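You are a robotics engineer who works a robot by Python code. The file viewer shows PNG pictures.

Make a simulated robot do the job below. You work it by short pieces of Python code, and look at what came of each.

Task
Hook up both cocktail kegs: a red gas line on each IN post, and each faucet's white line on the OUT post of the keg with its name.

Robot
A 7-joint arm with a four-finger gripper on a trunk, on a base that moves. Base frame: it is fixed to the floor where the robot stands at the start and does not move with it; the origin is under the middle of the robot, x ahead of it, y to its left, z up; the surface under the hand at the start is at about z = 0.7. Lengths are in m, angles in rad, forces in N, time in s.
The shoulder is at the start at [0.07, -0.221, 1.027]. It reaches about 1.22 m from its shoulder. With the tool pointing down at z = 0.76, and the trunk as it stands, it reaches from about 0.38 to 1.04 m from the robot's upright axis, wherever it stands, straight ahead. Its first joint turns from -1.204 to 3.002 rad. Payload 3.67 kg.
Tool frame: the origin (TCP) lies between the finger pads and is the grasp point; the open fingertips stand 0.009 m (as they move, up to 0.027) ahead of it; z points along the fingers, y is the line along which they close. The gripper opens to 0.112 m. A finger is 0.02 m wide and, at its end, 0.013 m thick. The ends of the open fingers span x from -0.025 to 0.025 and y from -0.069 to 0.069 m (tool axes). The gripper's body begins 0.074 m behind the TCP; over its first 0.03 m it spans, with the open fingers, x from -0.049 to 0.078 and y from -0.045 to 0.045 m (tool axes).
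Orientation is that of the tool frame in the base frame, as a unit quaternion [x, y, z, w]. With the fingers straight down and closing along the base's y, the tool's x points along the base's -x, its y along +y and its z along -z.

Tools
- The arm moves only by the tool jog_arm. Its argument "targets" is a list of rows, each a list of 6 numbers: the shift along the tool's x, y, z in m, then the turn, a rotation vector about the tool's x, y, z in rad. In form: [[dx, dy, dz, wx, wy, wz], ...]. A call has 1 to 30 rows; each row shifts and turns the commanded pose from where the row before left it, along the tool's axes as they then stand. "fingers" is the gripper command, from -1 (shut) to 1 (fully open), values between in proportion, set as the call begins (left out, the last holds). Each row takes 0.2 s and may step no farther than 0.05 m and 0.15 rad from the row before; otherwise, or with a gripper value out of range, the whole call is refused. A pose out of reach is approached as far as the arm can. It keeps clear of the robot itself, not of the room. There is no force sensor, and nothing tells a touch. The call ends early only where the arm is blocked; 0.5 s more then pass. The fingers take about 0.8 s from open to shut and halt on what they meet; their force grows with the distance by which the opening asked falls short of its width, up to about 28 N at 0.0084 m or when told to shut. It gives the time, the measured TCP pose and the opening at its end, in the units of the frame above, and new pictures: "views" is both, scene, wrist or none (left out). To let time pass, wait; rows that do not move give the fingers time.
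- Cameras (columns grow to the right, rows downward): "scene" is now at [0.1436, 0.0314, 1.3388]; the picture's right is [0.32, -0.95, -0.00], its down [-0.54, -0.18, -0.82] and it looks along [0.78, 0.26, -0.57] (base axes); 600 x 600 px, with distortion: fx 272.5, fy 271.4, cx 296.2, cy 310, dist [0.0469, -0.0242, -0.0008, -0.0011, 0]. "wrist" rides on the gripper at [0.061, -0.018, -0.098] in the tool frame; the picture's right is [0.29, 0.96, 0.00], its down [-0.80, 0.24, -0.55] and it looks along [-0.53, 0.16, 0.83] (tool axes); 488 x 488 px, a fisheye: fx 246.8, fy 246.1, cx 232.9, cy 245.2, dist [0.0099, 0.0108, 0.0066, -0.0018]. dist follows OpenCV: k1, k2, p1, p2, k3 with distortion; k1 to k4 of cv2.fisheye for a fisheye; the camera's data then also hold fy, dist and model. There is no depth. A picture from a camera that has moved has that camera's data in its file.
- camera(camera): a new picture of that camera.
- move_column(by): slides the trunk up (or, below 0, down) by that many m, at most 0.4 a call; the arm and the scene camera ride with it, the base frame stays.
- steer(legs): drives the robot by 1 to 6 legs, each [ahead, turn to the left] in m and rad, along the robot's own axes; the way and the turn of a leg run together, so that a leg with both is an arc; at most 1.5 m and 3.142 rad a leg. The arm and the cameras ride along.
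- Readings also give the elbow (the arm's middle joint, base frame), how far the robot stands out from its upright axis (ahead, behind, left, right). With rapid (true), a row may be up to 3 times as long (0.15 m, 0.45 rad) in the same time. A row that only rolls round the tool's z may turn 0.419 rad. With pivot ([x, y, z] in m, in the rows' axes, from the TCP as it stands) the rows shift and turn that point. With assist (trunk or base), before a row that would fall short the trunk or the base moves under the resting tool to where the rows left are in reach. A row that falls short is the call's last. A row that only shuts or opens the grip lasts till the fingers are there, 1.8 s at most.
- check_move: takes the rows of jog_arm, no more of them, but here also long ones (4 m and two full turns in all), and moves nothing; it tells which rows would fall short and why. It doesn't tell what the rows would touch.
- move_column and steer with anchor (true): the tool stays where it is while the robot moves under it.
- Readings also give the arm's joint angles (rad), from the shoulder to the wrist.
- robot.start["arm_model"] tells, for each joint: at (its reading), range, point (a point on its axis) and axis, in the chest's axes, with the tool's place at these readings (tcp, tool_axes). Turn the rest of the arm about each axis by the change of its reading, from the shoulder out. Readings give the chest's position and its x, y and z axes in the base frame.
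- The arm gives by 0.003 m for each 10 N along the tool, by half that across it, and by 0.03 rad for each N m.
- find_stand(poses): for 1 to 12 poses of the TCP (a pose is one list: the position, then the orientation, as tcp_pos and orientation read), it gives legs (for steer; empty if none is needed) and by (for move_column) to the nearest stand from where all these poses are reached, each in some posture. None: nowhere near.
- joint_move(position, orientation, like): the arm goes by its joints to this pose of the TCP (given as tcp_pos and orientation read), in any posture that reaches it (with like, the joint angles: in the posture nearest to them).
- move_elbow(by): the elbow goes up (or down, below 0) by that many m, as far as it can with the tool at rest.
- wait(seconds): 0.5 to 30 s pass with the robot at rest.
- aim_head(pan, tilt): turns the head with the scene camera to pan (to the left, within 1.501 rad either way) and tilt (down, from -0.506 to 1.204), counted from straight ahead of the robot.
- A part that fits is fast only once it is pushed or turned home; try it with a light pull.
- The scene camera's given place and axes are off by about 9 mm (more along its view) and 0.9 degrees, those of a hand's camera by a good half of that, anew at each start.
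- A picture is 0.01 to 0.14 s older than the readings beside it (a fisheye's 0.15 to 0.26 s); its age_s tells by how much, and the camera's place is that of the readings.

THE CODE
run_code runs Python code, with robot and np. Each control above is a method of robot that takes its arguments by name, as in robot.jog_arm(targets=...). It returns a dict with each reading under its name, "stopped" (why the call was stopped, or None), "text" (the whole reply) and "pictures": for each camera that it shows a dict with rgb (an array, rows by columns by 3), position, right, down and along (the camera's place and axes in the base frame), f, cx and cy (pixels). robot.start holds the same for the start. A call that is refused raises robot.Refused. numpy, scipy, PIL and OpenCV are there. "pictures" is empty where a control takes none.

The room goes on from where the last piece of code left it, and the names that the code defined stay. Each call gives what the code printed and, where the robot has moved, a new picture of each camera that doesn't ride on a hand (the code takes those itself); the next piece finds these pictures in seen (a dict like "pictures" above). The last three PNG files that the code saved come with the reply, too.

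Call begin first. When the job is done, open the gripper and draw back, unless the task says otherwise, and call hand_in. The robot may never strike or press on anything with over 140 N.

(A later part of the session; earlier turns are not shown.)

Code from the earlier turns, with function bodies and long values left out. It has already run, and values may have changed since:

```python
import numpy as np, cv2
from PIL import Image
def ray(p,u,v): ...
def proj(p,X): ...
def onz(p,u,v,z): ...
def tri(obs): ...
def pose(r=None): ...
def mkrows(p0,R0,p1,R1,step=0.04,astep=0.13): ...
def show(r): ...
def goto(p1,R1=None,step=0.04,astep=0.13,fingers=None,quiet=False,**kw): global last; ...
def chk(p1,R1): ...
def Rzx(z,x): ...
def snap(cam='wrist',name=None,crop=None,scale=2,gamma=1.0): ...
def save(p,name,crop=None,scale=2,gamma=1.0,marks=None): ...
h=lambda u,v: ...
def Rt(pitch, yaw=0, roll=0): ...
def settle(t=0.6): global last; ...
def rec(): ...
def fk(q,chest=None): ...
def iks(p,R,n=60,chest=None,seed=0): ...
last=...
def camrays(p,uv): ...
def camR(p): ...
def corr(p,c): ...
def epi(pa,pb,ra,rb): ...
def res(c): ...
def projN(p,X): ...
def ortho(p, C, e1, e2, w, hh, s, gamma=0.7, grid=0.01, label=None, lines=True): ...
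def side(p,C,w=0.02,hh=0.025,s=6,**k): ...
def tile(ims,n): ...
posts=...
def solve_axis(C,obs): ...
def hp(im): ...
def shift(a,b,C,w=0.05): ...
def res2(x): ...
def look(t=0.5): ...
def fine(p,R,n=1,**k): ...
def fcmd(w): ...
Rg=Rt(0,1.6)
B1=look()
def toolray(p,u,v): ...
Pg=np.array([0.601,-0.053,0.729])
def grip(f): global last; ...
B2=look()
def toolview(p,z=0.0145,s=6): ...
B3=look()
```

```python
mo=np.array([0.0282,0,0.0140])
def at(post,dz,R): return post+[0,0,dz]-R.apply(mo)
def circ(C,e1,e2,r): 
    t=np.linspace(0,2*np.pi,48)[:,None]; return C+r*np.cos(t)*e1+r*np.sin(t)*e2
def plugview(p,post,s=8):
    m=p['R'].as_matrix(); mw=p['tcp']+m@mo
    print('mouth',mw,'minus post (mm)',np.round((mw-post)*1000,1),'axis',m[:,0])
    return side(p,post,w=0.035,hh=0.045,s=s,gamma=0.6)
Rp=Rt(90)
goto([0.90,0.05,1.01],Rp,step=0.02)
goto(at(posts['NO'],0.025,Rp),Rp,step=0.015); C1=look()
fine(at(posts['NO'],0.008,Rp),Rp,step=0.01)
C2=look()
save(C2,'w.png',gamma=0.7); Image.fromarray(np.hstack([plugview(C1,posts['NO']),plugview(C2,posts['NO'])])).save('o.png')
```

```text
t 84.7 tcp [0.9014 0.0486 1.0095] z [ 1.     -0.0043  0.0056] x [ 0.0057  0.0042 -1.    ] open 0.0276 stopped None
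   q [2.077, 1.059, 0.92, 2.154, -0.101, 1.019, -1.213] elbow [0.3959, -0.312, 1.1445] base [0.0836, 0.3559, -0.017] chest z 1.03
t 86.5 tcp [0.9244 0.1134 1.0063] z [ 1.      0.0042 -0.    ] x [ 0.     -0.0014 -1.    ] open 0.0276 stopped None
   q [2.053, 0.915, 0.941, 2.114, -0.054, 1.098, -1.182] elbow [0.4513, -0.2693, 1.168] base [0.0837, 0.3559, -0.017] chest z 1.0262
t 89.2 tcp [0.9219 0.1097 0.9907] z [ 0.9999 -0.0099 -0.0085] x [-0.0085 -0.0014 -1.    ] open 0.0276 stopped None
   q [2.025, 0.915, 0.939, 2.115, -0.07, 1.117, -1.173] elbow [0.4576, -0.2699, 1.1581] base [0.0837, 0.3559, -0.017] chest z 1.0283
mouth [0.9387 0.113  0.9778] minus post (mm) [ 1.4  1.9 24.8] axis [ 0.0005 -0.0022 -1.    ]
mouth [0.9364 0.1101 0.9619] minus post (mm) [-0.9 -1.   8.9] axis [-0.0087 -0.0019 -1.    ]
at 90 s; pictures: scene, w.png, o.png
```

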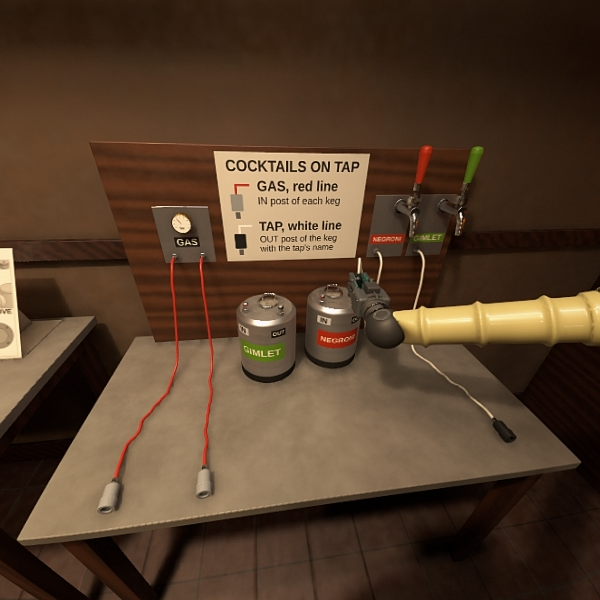

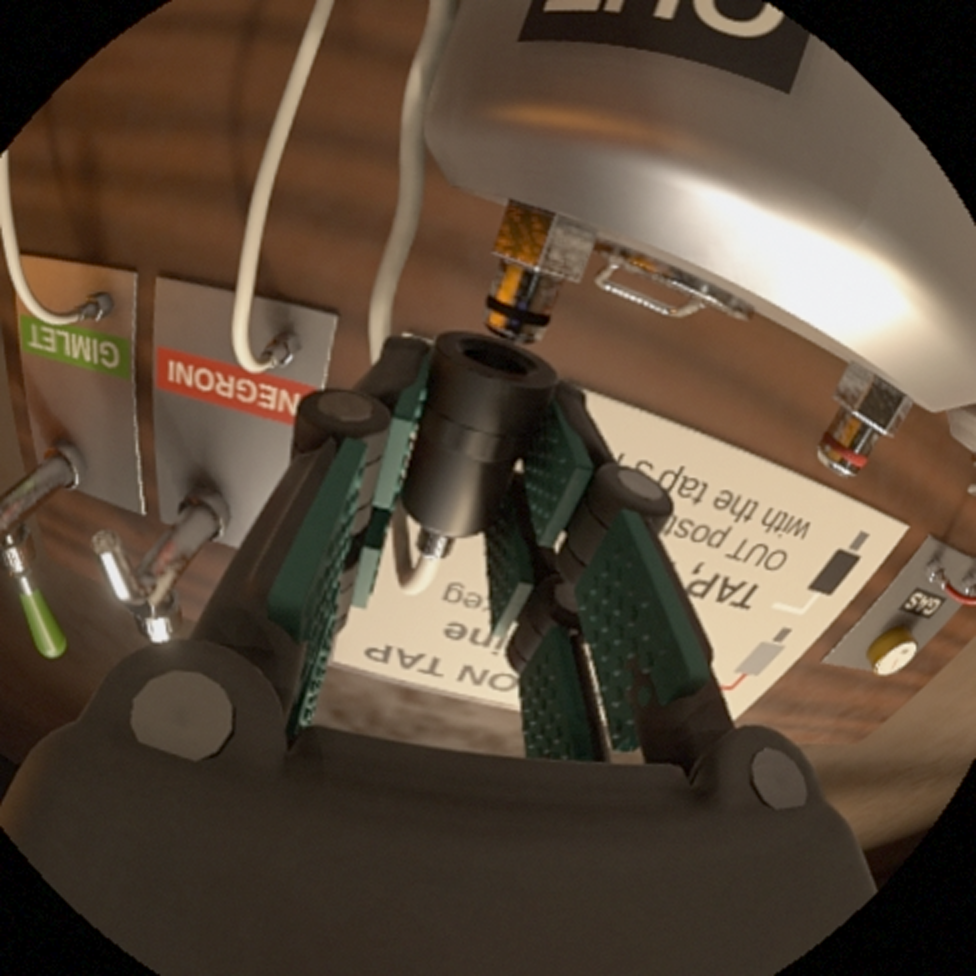

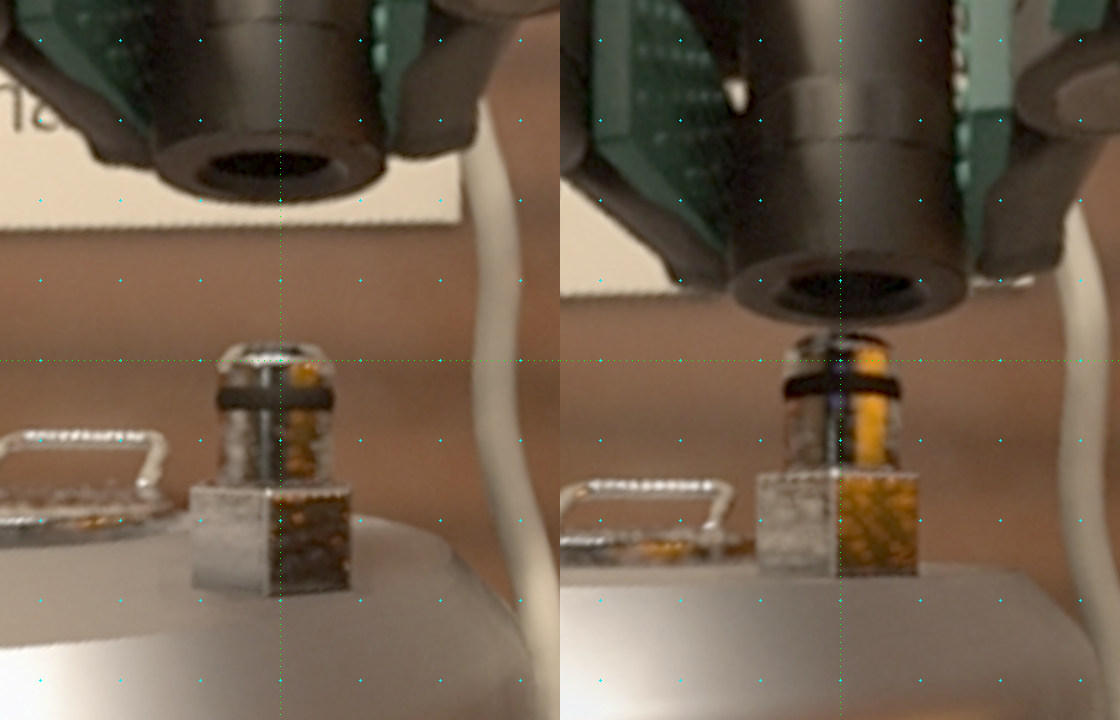

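```python
def rel(d,n=1,**k):
    global last
    _,R=pose(); dd=R.inv().apply(np.array(d,float))/n
    last=robot.jog_arm(targets=[[*map(float,dd),0,0,0]]*n,**k)
    if last['stopped']: print(last['text'])
    return last
rel([0.0009,0.001,-0.004],2); C3=look()
rel([0,0,-0.009],4); C4=look(); show(last)
Image.fromarray(np.hstack([plugview(C3,posts['NO']),plugview(C4,posts['NO'])])).save('o.png')
```

```text
t 92.5 tcp [0.9223 0.1116 0.9781] z [ 0.9999 -0.0085 -0.0085] x [-0.0085 -0.0028 -1.    ] open 0.0276 stopped None
   q [2.007, 0.908, 0.932, 2.114, -0.089, 1.127, -1.159] elbow [0.4587, -0.2649, 1.1535] base [0.0837, 0.3559, -0.017] chest z 1.0283
mouth [0.9388 0.112  0.9576] minus post (mm) [1.4 0.9 4.6] axis [-0.0088 -0.0016 -1.    ]
mouth [0.9365 0.1121 0.9494] minus post (mm) [-0.9  1.  -3.6] axis [-0.0085 -0.0024 -1.    ]
at 93 s; pictures: scene, o.png
```

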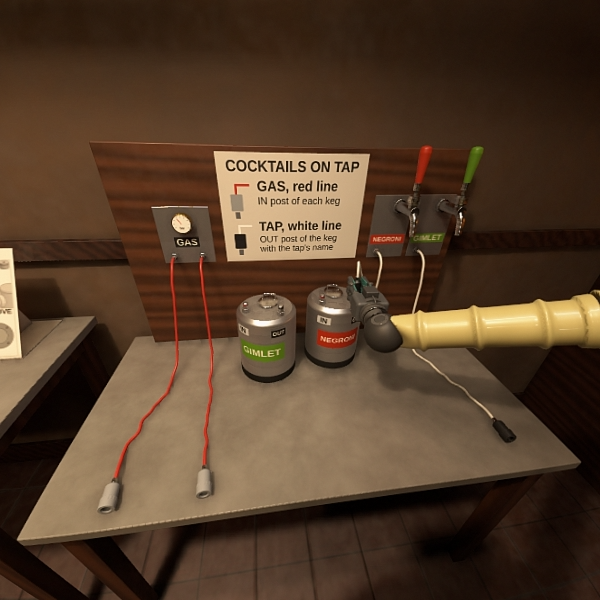

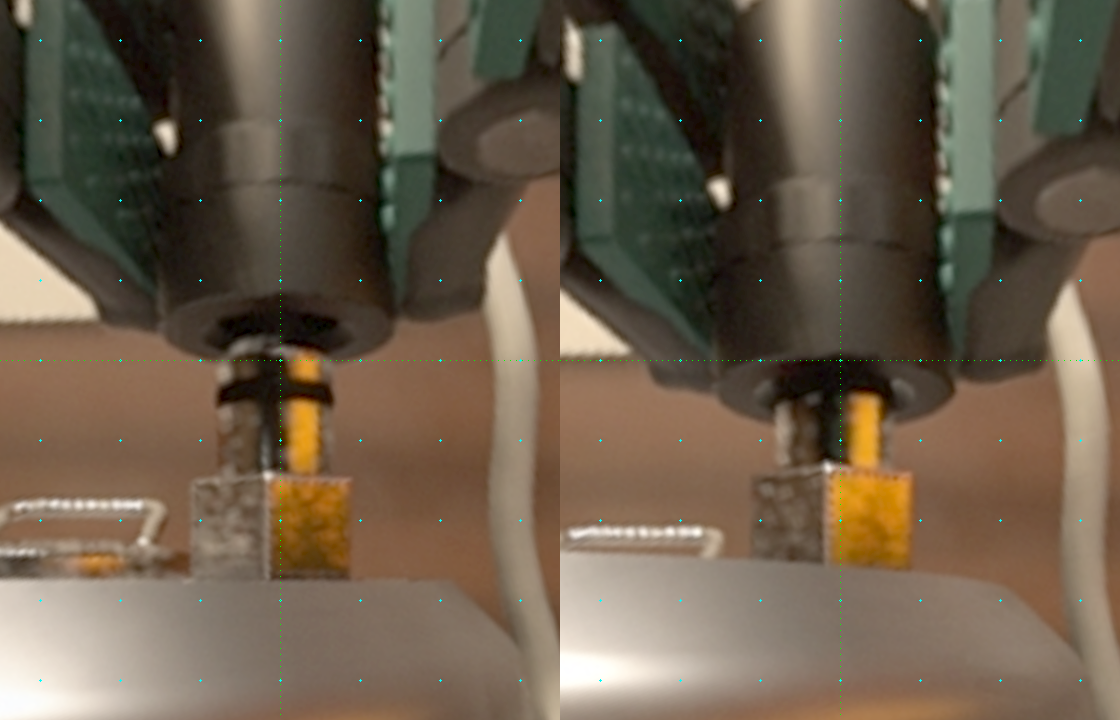

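```python
rel([0,0,-0.006],3); C5=look(); show(last)
rel([0,0,-0.005],3); C6=look(); show(last)
Image.fromarray(np.hstack([plugview(C5,posts['NO']),plugview(C6,posts['NO'])])).save('o.png')
Image.fromarray(np.hstack([toolview(C2),toolview(C6)])).save('t.png')
```

```text
t 94.0 tcp [0.923  0.1118 0.9743] z [ 0.9999 -0.0099 -0.0042] x [-0.0043 -0.0042 -1.    ] open 0.0276 stopped None
   q [2.0, 0.906, 0.93, 2.112, -0.105, 1.134, -1.15] elbow [0.4607, -0.266, 1.1516] base [0.0837, 0.3559, -0.017] chest z 1.0283
t 95.4 tcp [0.9218 0.1112 0.9713] z [ 0.9999 -0.0127  0.0043] x [ 0.0042 -0.0043 -1.    ] open 0.0276 stopped None
   q [1.993, 0.904, 0.929, 2.11, -0.119, 1.14, -1.143] elbow [0.4643, -0.2632, 1.1508] base [0.0837, 0.3559, -0.017] chest z 1.0282
mouth [0.9371 0.1113 0.9463] minus post (mm) [-0.3  0.2 -6.7] axis [-0.0038 -0.0043 -1.    ]
mouth [0.9365 0.1107 0.944 ] minus post (mm) [-0.9 -0.4 -9. ] axis [ 0.005  -0.0037 -1.    ]
at 95 s; pictures: scene, o.png, t.png
```

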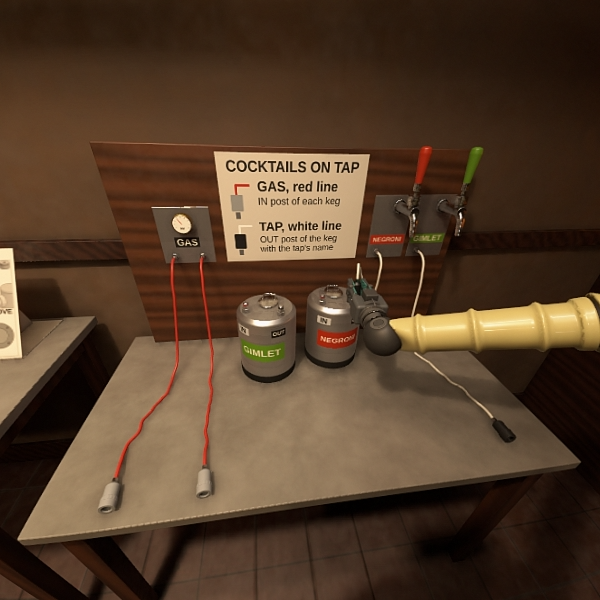

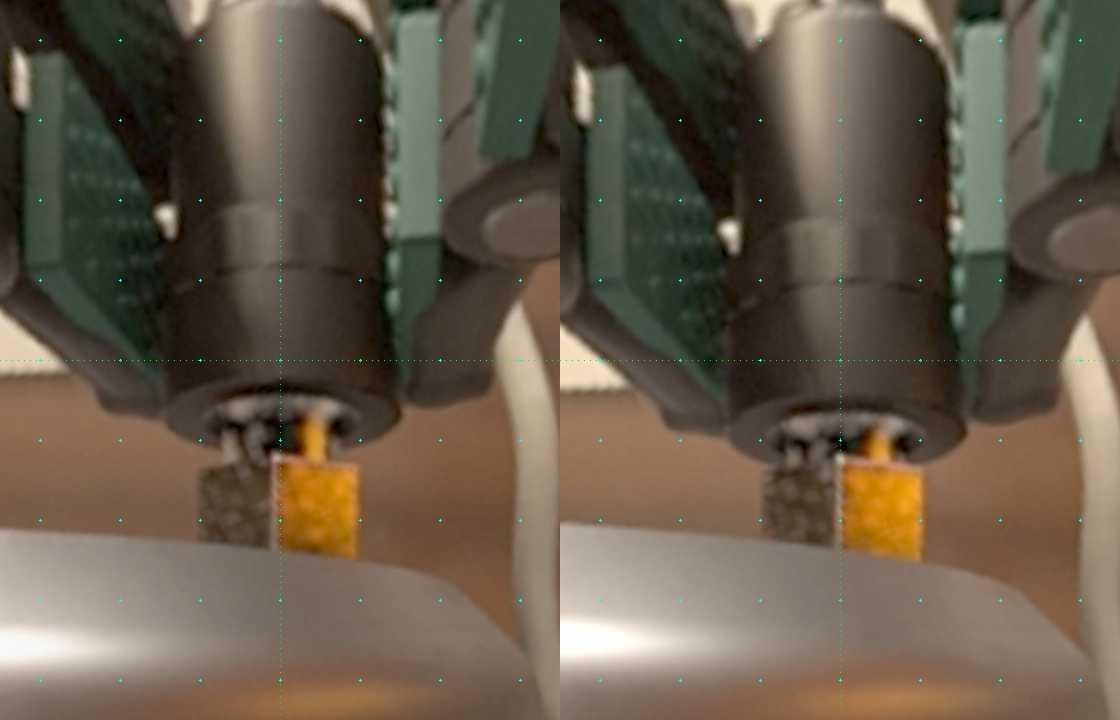

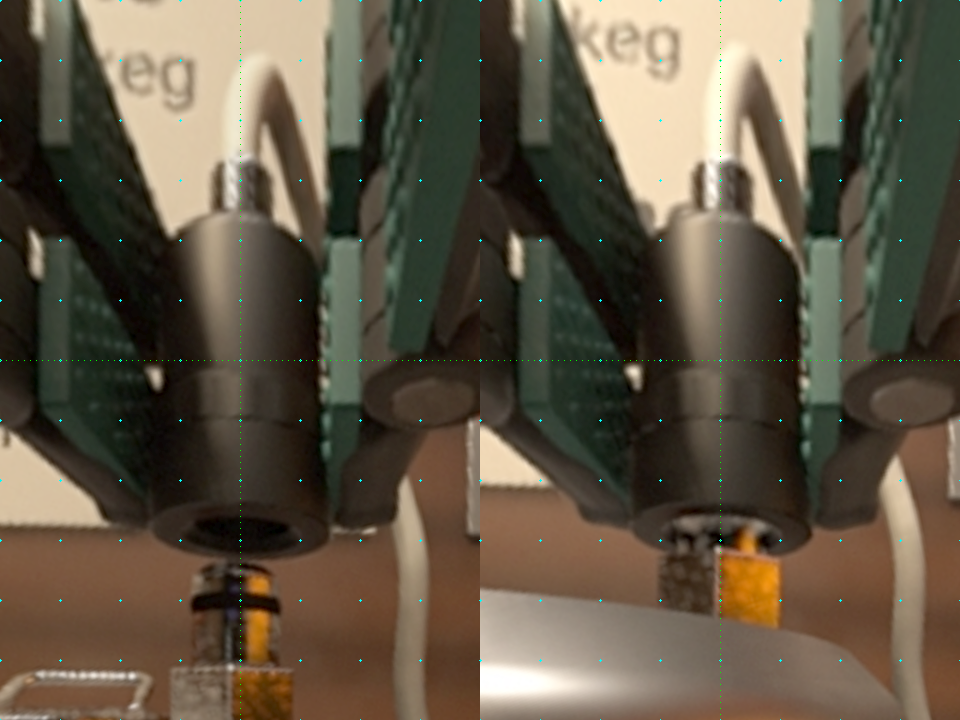

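```python
L=[]
for i in range(2):
    rel([0,0,-0.003],2); c=look(); L.append(plugview(c,posts['NO'])); 
C7=c
Image.fromarray(np.hstack(L)).save('o.png')
Image.fromarray(np.hstack([toolview(C6),toolview(C7)])).save('t.png')
```

```text
mouth [0.9369 0.1111 0.9424] minus post (mm) [ -0.4   0.  -10.6] axis [ 0.009  -0.0045 -0.9999]
mouth [0.9361 0.1109 0.9383] minus post (mm) [ -1.3  -0.2 -14.7] axis [ 0.0035 -0.0041 -1.    ]
at 98 s; pictures: scene, o.png, t.png
```

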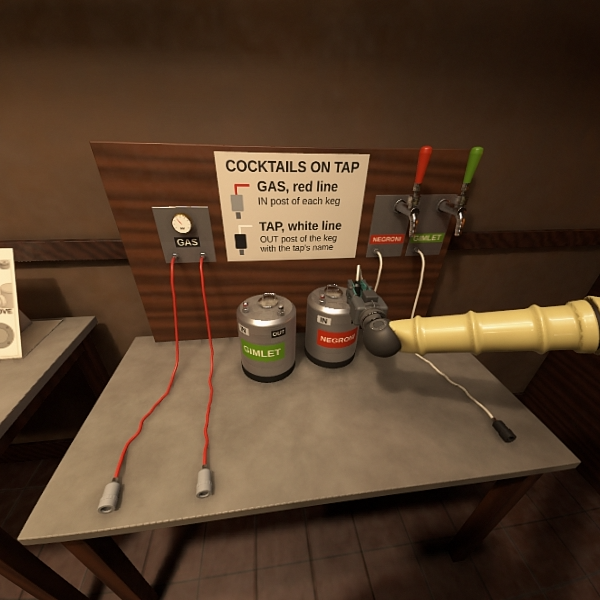

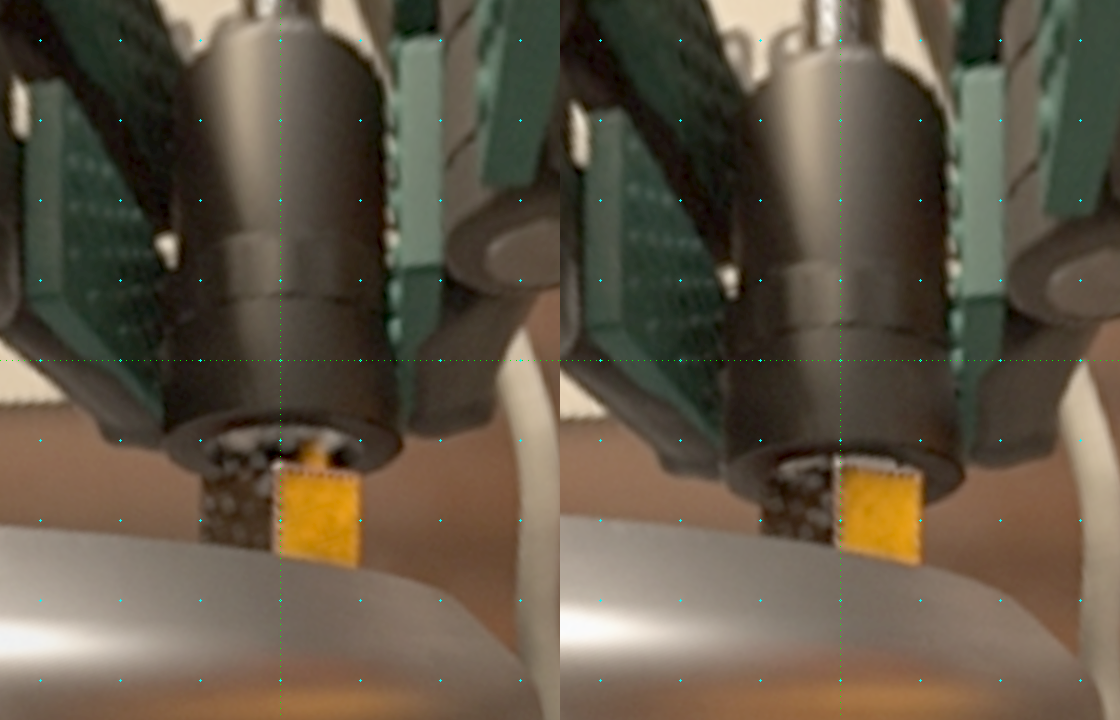

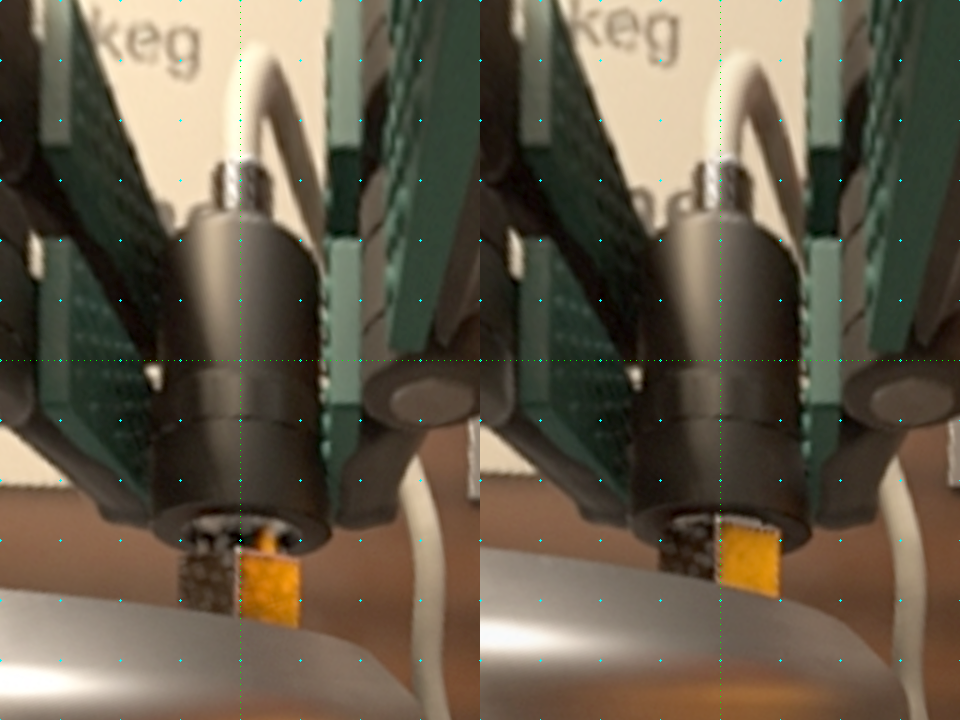

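```python
L=[]
rel([0,0,-0.003],2); c=look(); L.append(plugview(c,posts['NO'],6))
rel([0,0,0.007],3); c=look(); L.append(plugview(c,posts['NO'],6))
rel([0,0,0.003],2); c=look(); L.append(plugview(c,posts['NO'],6))
Image.fromarray(np.hstack(L)).save('o.png')
```

```text
mouth [0.937  0.111  0.9389] minus post (mm) [ -0.3  -0.  -14.1] axis [ 0.013  -0.0028 -0.9999]
mouth [0.9361 0.111  0.9394] minus post (mm) [ -1.2  -0.  -13.6] axis [ 0.0003 -0.001  -1.    ]
mouth [0.9364 0.111  0.9386] minus post (mm) [ -0.9  -0.1 -14.4] axis [-0.0059  0.0001 -1.    ]
at 102 s; pictures: scene, o.png
```

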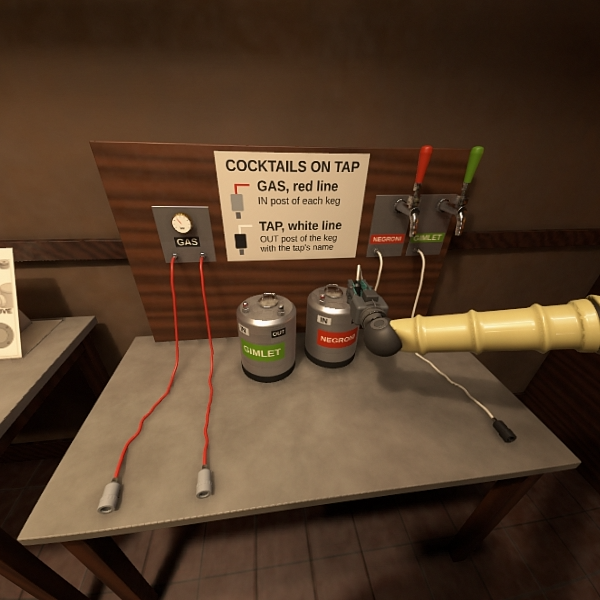

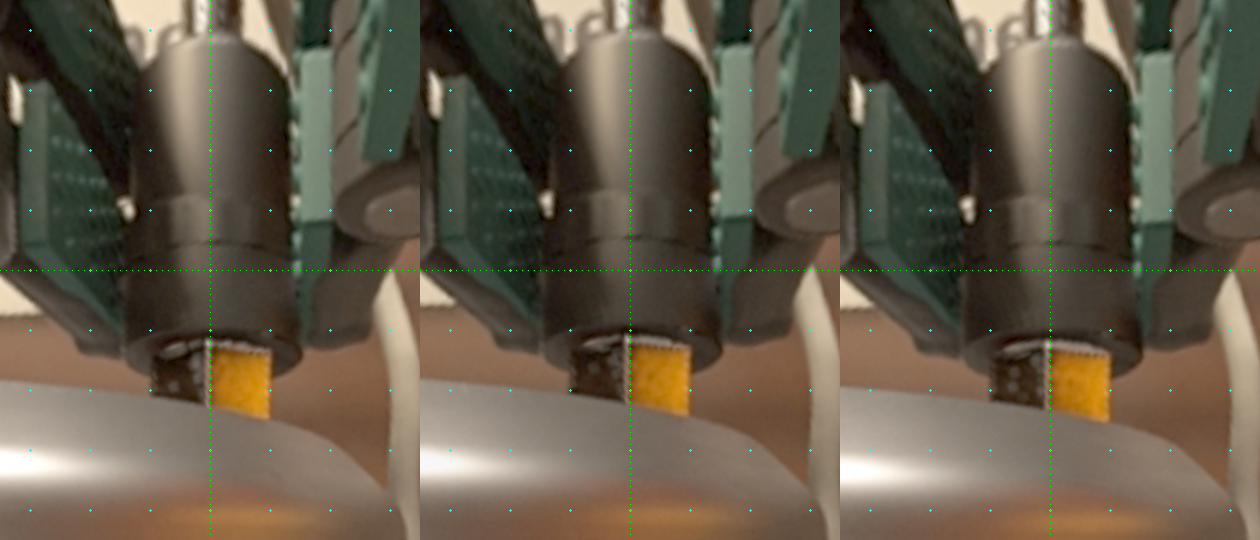

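```python
L=[]
rel([0,0,0.003],2); c=look(); L.append(plugview(c,posts['NO'],6))
rel([0,0,-0.0035],2); c=look(); L.append(plugview(c,posts['NO'],6))
Image.fromarray(np.hstack(L)).save('o.png')
```

```text
mouth [0.9362 0.1106 0.9392] minus post (mm) [ -1.1  -0.5 -13.8] axis [-0.0115 -0.0003 -0.9999]
mouth [0.9365 0.1104 0.9393] minus post (mm) [ -0.8  -0.7 -13.7] axis [-0.0081 -0.0004 -1.    ]
at 104 s; pictures: scene, o.png
```

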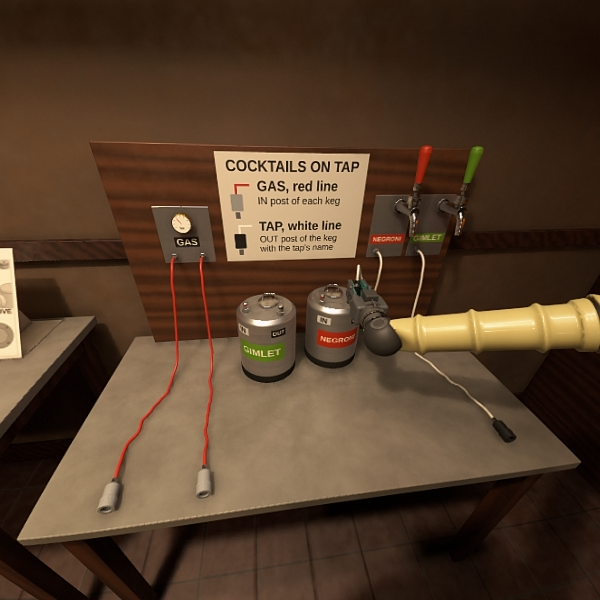

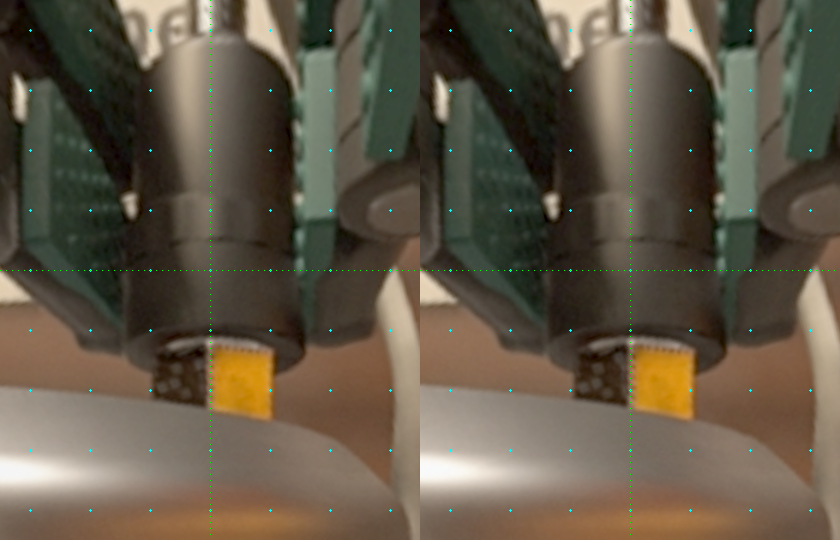

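```python
grip(fcmd(0.06))
rel([-0.07,0,0],5); rel([0,0,0.04],2); E1=look()
Image.fromarray(side(E1,posts['NO'],0.06,0.07,5)).save('o.png')
goto([0.76,0.2,1.0],Rt(70))
goto([0.60,0.50,0.85],Rt(0,10),step=0.035); A1=look()
goto([0.56,0.58,0.80],Rt(0,10)); A2=look()
goto([0.56,0.44,0.80],Rt(0,10)); A3=look()
goto([0.56,0.507,0.78],Rt(0,10)); A4=look()
ax=Rt(0,10).as_matrix()
Image.fromarray(tile([ortho(a,[0.555,0.506,0.7145],-ax[:,1],-ax[:,0],0.03,0.05,6) for a in (A1,A2,A3,A4)],4)).save('t.png')
```

```text
t 108.7 tcp [0.7625 0.1979 1.0015] z [ 0.9409 -0.0061 -0.3386] x [-0.3386 -0.0018 -0.9409] open 0.0596 stopped None
   q [2.199, 0.853, 1.012, 2.436, 0.51, 1.323, -1.302] elbow [0.4467, -0.2461, 1.2246] base [0.0837, 0.3559, -0.017] chest z 1.0256
t 111.4 tcp [0.5944 0.5022 0.8488] z [-0.002  -0.0002 -1.    ] x [-0.9845 -0.1753  0.002 ] open 0.0596 stopped None
   q [1.955, 0.223, 1.309, 2.049, 1.84, 1.255, -1.604] elbow [0.6262, 0.0425, 1.2113] base [0.0837, 0.3559, -0.018] chest z 1.0253
t 112.9 tcp [0.5604 0.58   0.8003] z [ 0.  0. -1.] x [-0.9842 -0.1773 -0.    ] open 0.0596 stopped None
   q [1.904, 0.044, 1.288, 1.983, 1.785, 1.203, -1.485] elbow [0.6442, 0.1365, 1.1893] base [0.0837, 0.3559, -0.018] chest z 1.0253
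t 114.9 tcp [0.56   0.4374 0.8031] z [ 0.  0. -1.] x [-0.9859 -0.1675 -0.    ] open 0.0596 stopped None
   q [1.936, 0.321, 1.225, 2.215, 1.726, 1.19, -1.525] elbow [0.6195, -0.0096, 1.1972] base [0.0836, 0.3559, -0.017] chest z 1.029
t 116.3 tcp [0.5589 0.5048 0.7798] z [-0.0016 -0.0042 -1.    ] x [-0.9842 -0.1773  0.0023] open 0.0596 stopped None
   q [1.895, 0.171, 1.23, 2.11, 1.719, 1.175, -1.482] elbow [0.6438, 0.0677, 1.1817] base [0.0837, 0.3559, -0.018] chest z 1.029
at 117 s; pictures: scene, o.png, t.png
```

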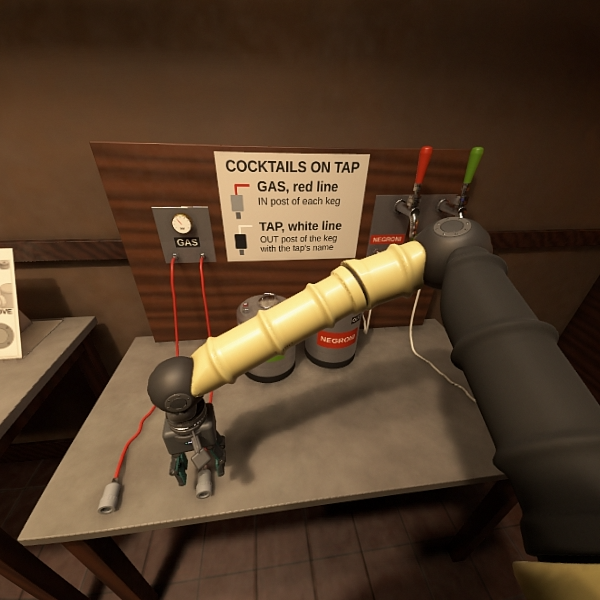

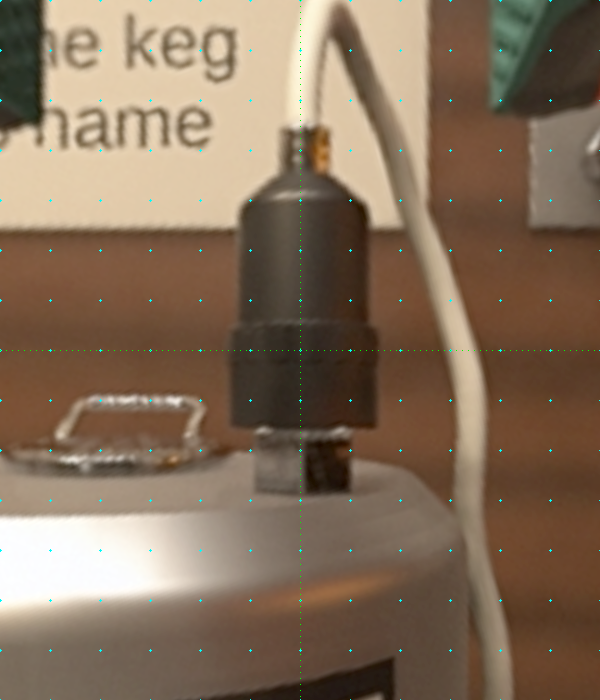

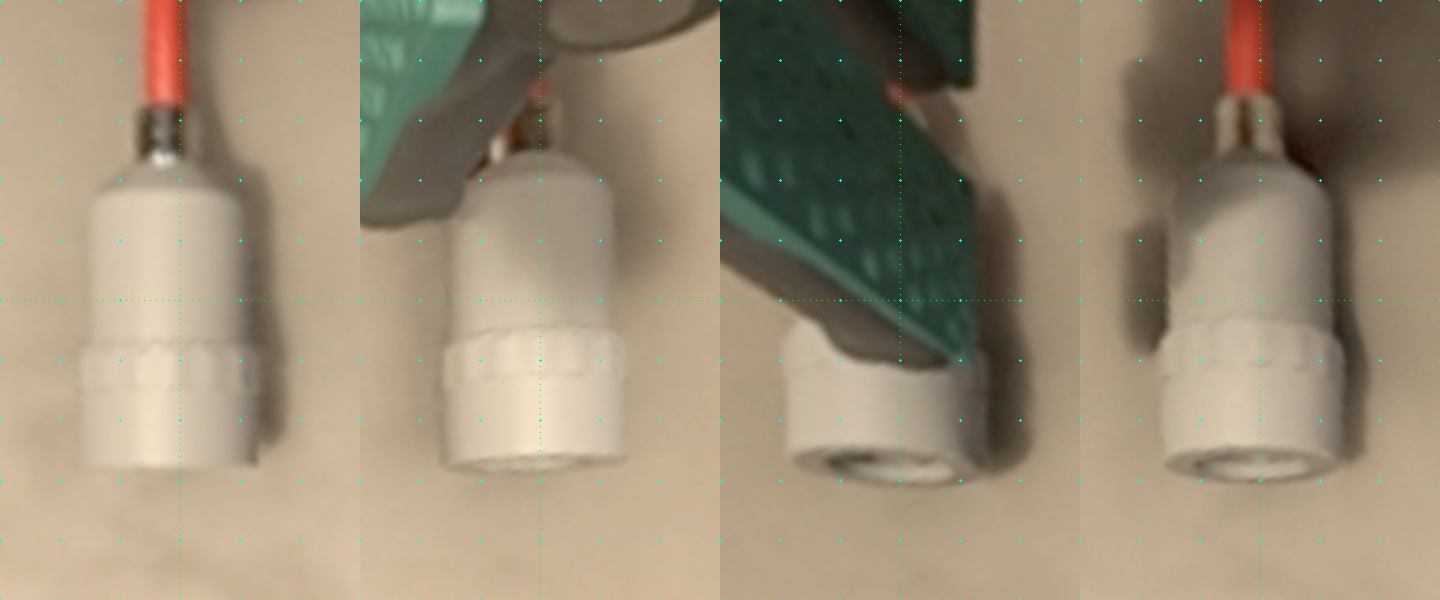

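```python
def pick(C,yaw0,along,left,yaw):
    m=Rt(0,yaw0).as_matrix(); P=np.array([C[0],C[1],0.729])-m[:,0]*along+m[:,1]*left; R=Rt(0,yaw)
    goto(P+[0,0,0.025],R,step=0.02,quiet=True,fingers=fcmd(0.06))
    fine(P,R,step=0.012); a=look()
    grip(fcmd(0.04)); grip(-1); b=look(); show(last)
    Image.fromarray(np.hstack([toolview(a),toolview(b)])).save('t.png'); return P,R,b
Pg,Rg,B2=pick([0.555,0.506],10,0.001,0.0012,11)
```

```text
t 119.4 tcp [0.5547 0.5071 0.7282] z [ 0.  0. -1.] x [-0.9812 -0.1931 -0.    ] open 0.0596 stopped None
   q [1.838, 0.147, 1.175, 2.105, 1.63, 1.134, -1.461] elbow [0.652, 0.0817, 1.1529] base [0.0837, 0.3559, -0.017] chest z 1.0273
t 121.6 tcp [0.5552 0.5071 0.728 ] z [-0.0022  0.0018 -1.    ] x [-0.9812 -0.1931  0.0018] open 0.0276 stopped None
   q [1.836, 0.147, 1.175, 2.103, 1.63, 1.134, -1.461] elbow [0.652, 0.0817, 1.1529] base [0.0837, 0.3559, -0.017] chest z 1.0273
at 122 s; pictures: scene, t.png
```

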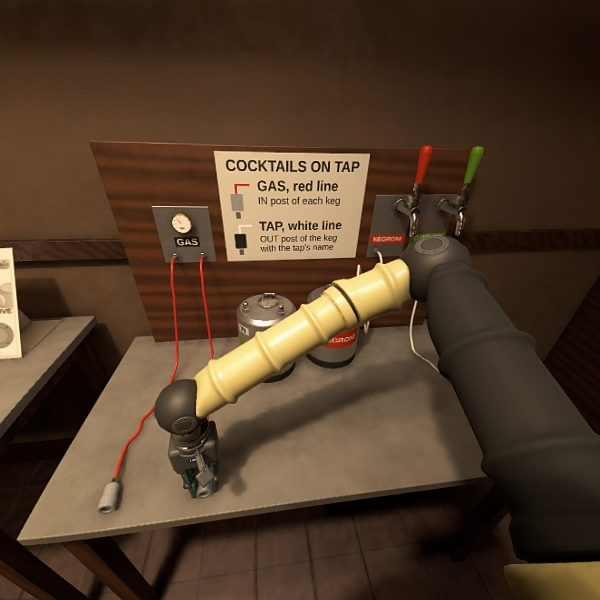

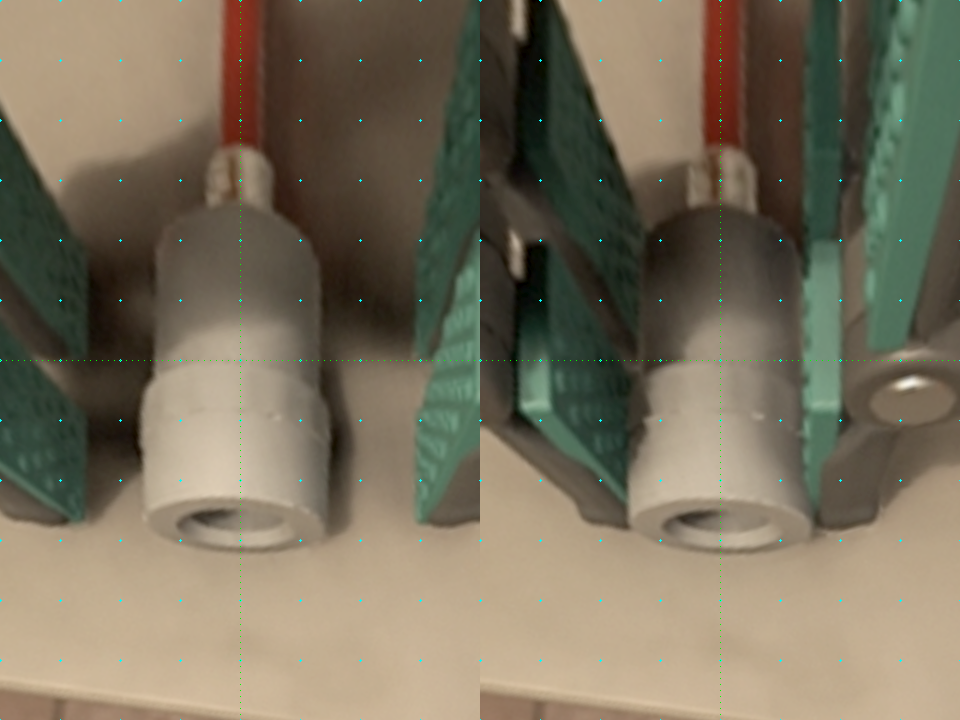

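```python
mo=np.array([0.0272,0,0.0140])
goto(Pg+[0.005,0,0.06],Rg,step=0.02,quiet=True)
goto([0.68,0.52,0.90],Rt(45,8),step=0.025,astep=0.08)
goto([0.82,0.52,1.01],Rt(90),step=0.025,astep=0.08)
goto(at(posts['GI'],0.028,Rp),Rp,step=0.015); C1=look()
fine(at(posts['GI'],0.010,Rp),Rp,step=0.01)
C2=look()
save(C2,'w.png',gamma=0.7); Image.fromarray(np.hstack([plugview(C1,posts['GI']),plugview(C2,posts['GI'])])).save('o.png')
Image.fromarray(np.hstack([toolview(B2),toolview(C2)])).save('t.png')
```

```text
t 125.4 tcp [0.6819 0.5194 0.8974] z [ 0.6973  0.1007 -0.7097] x [-0.7021 -0.1031 -0.7045] open 0.0276 stopped None
   q [2.133, 0.14, 1.168, 2.18, 1.08, 1.258, -1.112] elbow [0.5933, 0.0835, 1.2939] base [0.0837, 0.3559, -0.017] chest z 1.0278
t 127.9 tcp [0.8199 0.5206 1.0116] z [ 1.     -0.0071 -0.0014] x [-0.0014 -0.0042 -1.    ] open 0.0276 stopped None
   q [2.215, -0.002, 0.956, 2.016, 0.508, 1.595, -0.834] elbow [0.5786, 0.154, 1.3224] base [0.0837, 0.3559, -0.017] chest z 1.027
t 130.2 tcp [0.8814 0.432  1.0062] z [ 1.      0.0071 -0.0028] x [-0.0028  0.0042 -1.    ] open 0.0276 stopped None
   q [2.215, 0.143, 0.84, 2.019, 0.37, 1.459, -0.812] elbow [0.5738, 0.0789, 1.3194] base [0.0837, 0.3559, -0.017] chest z 1.0276
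t 132.5 tcp [0.8815 0.4334 0.9898] z [ 1.     -0.0057  0.0014] x [ 0.0014  0.0056 -1.    ] open 0.0276 stopped None
   q [2.192, 0.133, 0.836, 2.014, 0.36, 1.484, -0.805] elbow [0.5837, 0.082, 1.3094] base [0.0837, 0.3559, -0.017] chest z 1.0276
mouth [0.8961 0.4324 0.9785] minus post (mm) [ 0.6 -0.2 25.5] axis [-0.0023  0.0043 -1.    ]
mouth [0.8964 0.4333 0.9628] minus post (mm) [0.9 0.6 9.8] axis [ 0.0016  0.004  -1.    ]
at 133 s; pictures: scene, w.png, o.png, t.png
```

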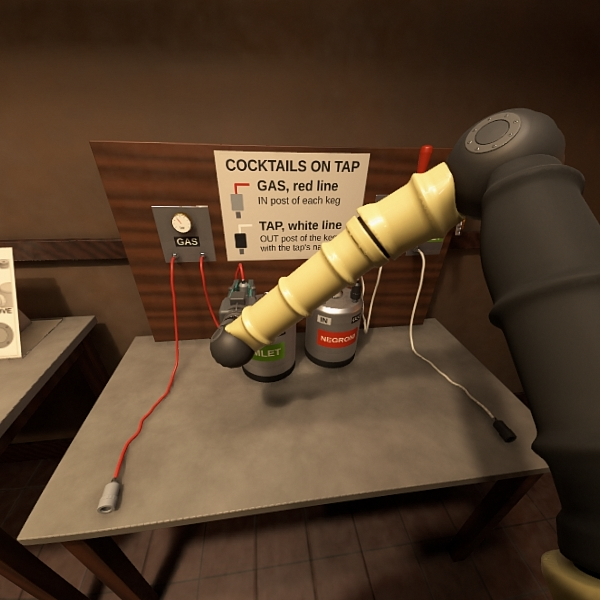

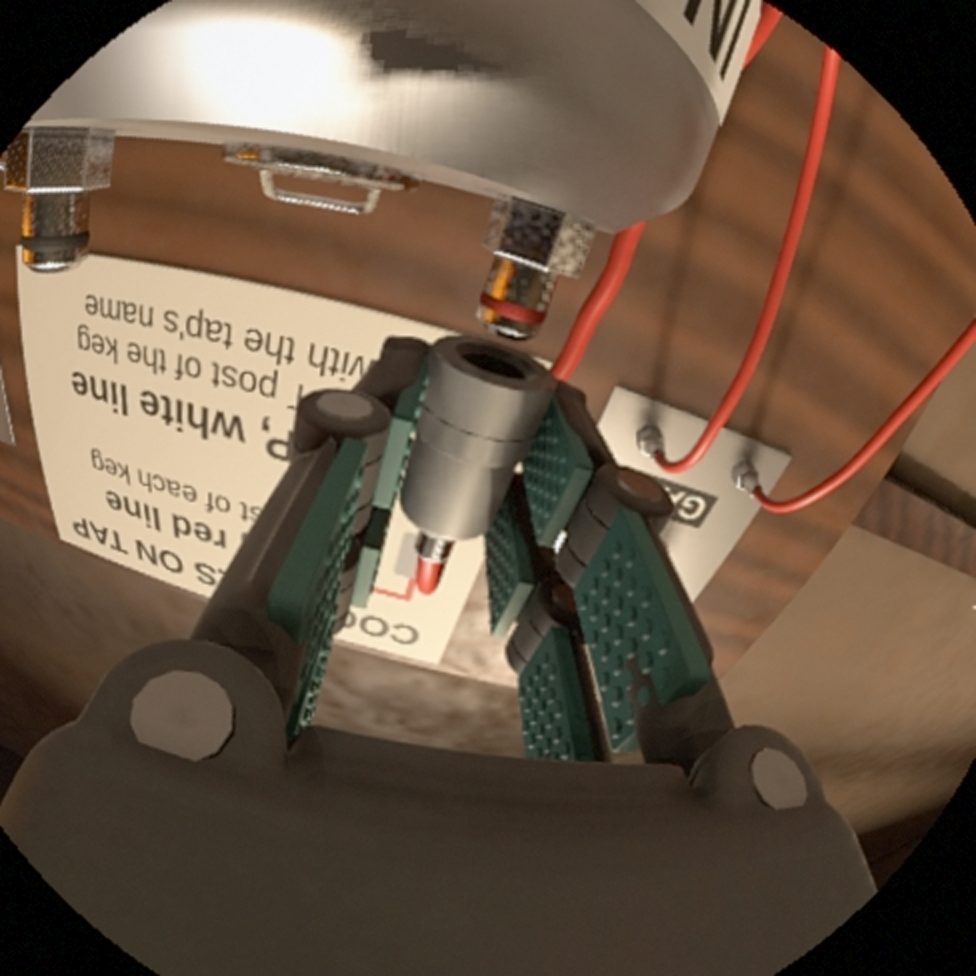

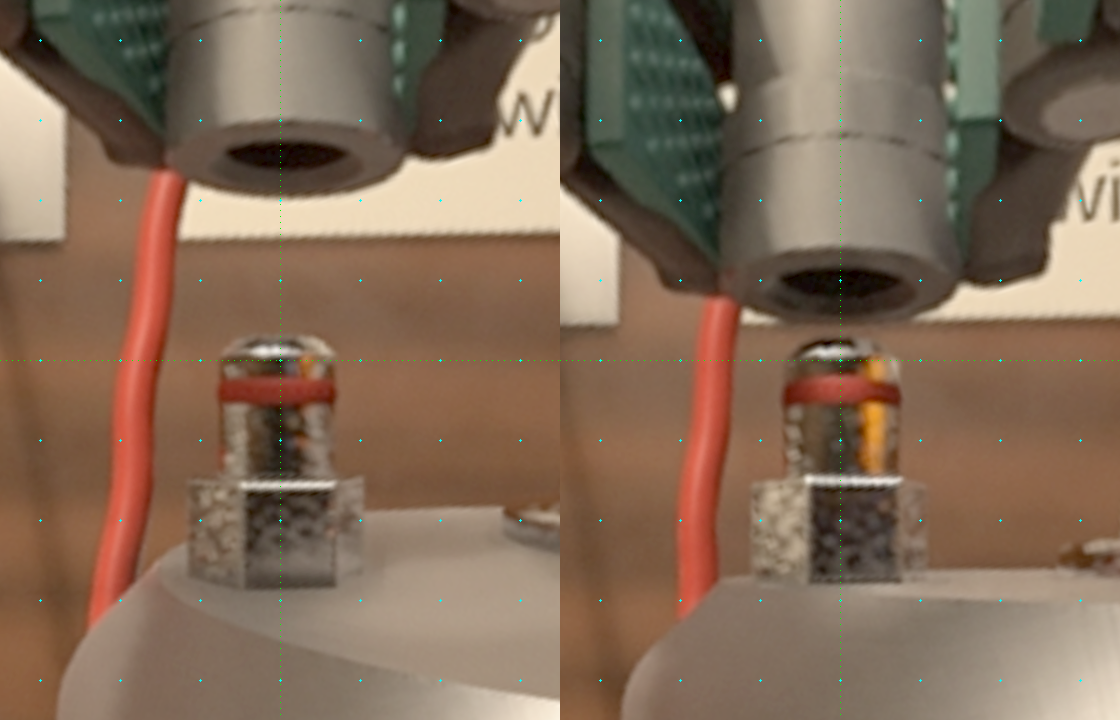

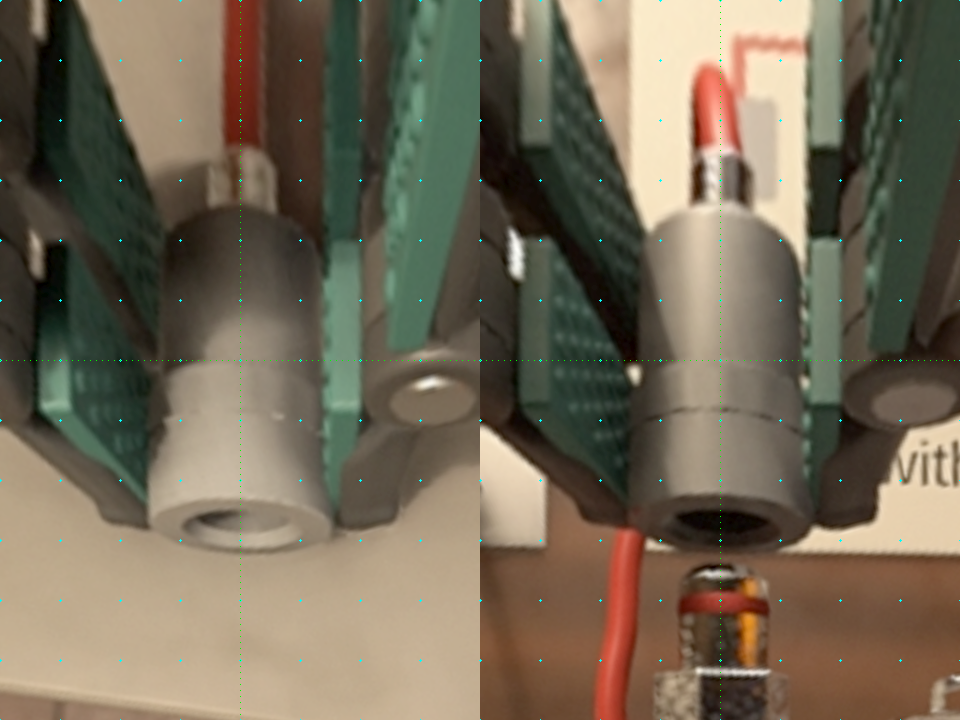

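```python
P=posts['GI']
rel([-0.0007,0,-0.005],2); C3=look()
rel([0,0,-0.009],4); C4=look()
Image.fromarray(np.hstack([plugview(C3,P),plugview(C4,P)])).save('o.png')
```

```text
mouth [0.8955 0.4331 0.958 ] minus post (mm) [-0.1  0.5  5. ] axis [ 0.0024  0.0046 -1.    ]
mouth [0.8949 0.4335 0.9494] minus post (mm) [-0.7  0.9 -3.6] axis [ 0.0008  0.0031 -1.    ]
at 136 s; pictures: scene, o.png
```

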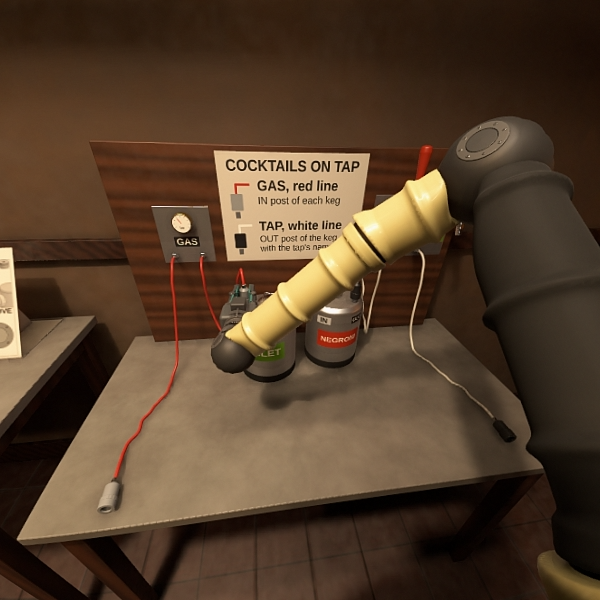

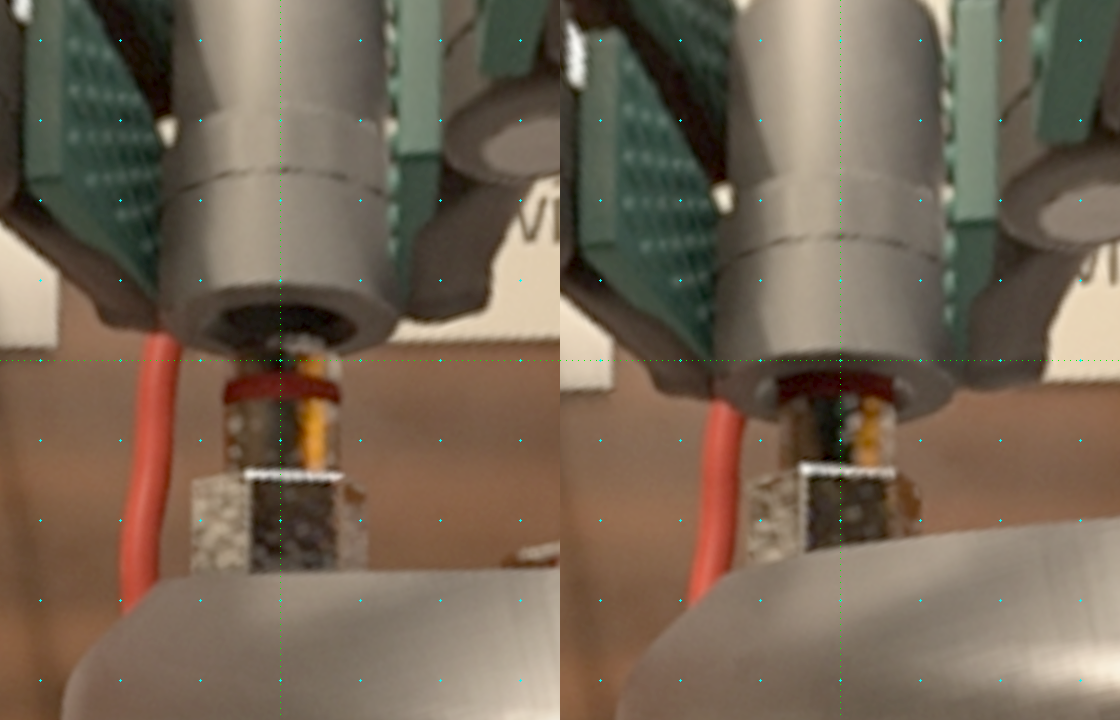

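```python
L=[]
for d,n in [(-0.011,5),(-0.004,2),(-0.003,2)]:
    rel([0,0,d],n); c=look(); L.append(plugview(c,P,7))
Image.fromarray(np.hstack(L)).save('o.png')
Image.fromarray(np.hstack([toolview(C2),toolview(c)])).save('t.png')
```

```text
mouth [0.8947 0.4331 0.9437] minus post (mm) [-0.8  0.4 -9.3] axis [ 0.0121  0.0024 -0.9999]
mouth [0.8943 0.4323 0.9397] minus post (mm) [ -1.2  -0.4 -13.3] axis [ 0.0099  0.0031 -0.9999]
mouth [0.8951 0.4335 0.9382] minus post (mm) [ -0.4   0.8 -14.8] axis [ 0.0197  0.0037 -0.9998]
at 140 s; pictures: scene, o.png, t.png
```

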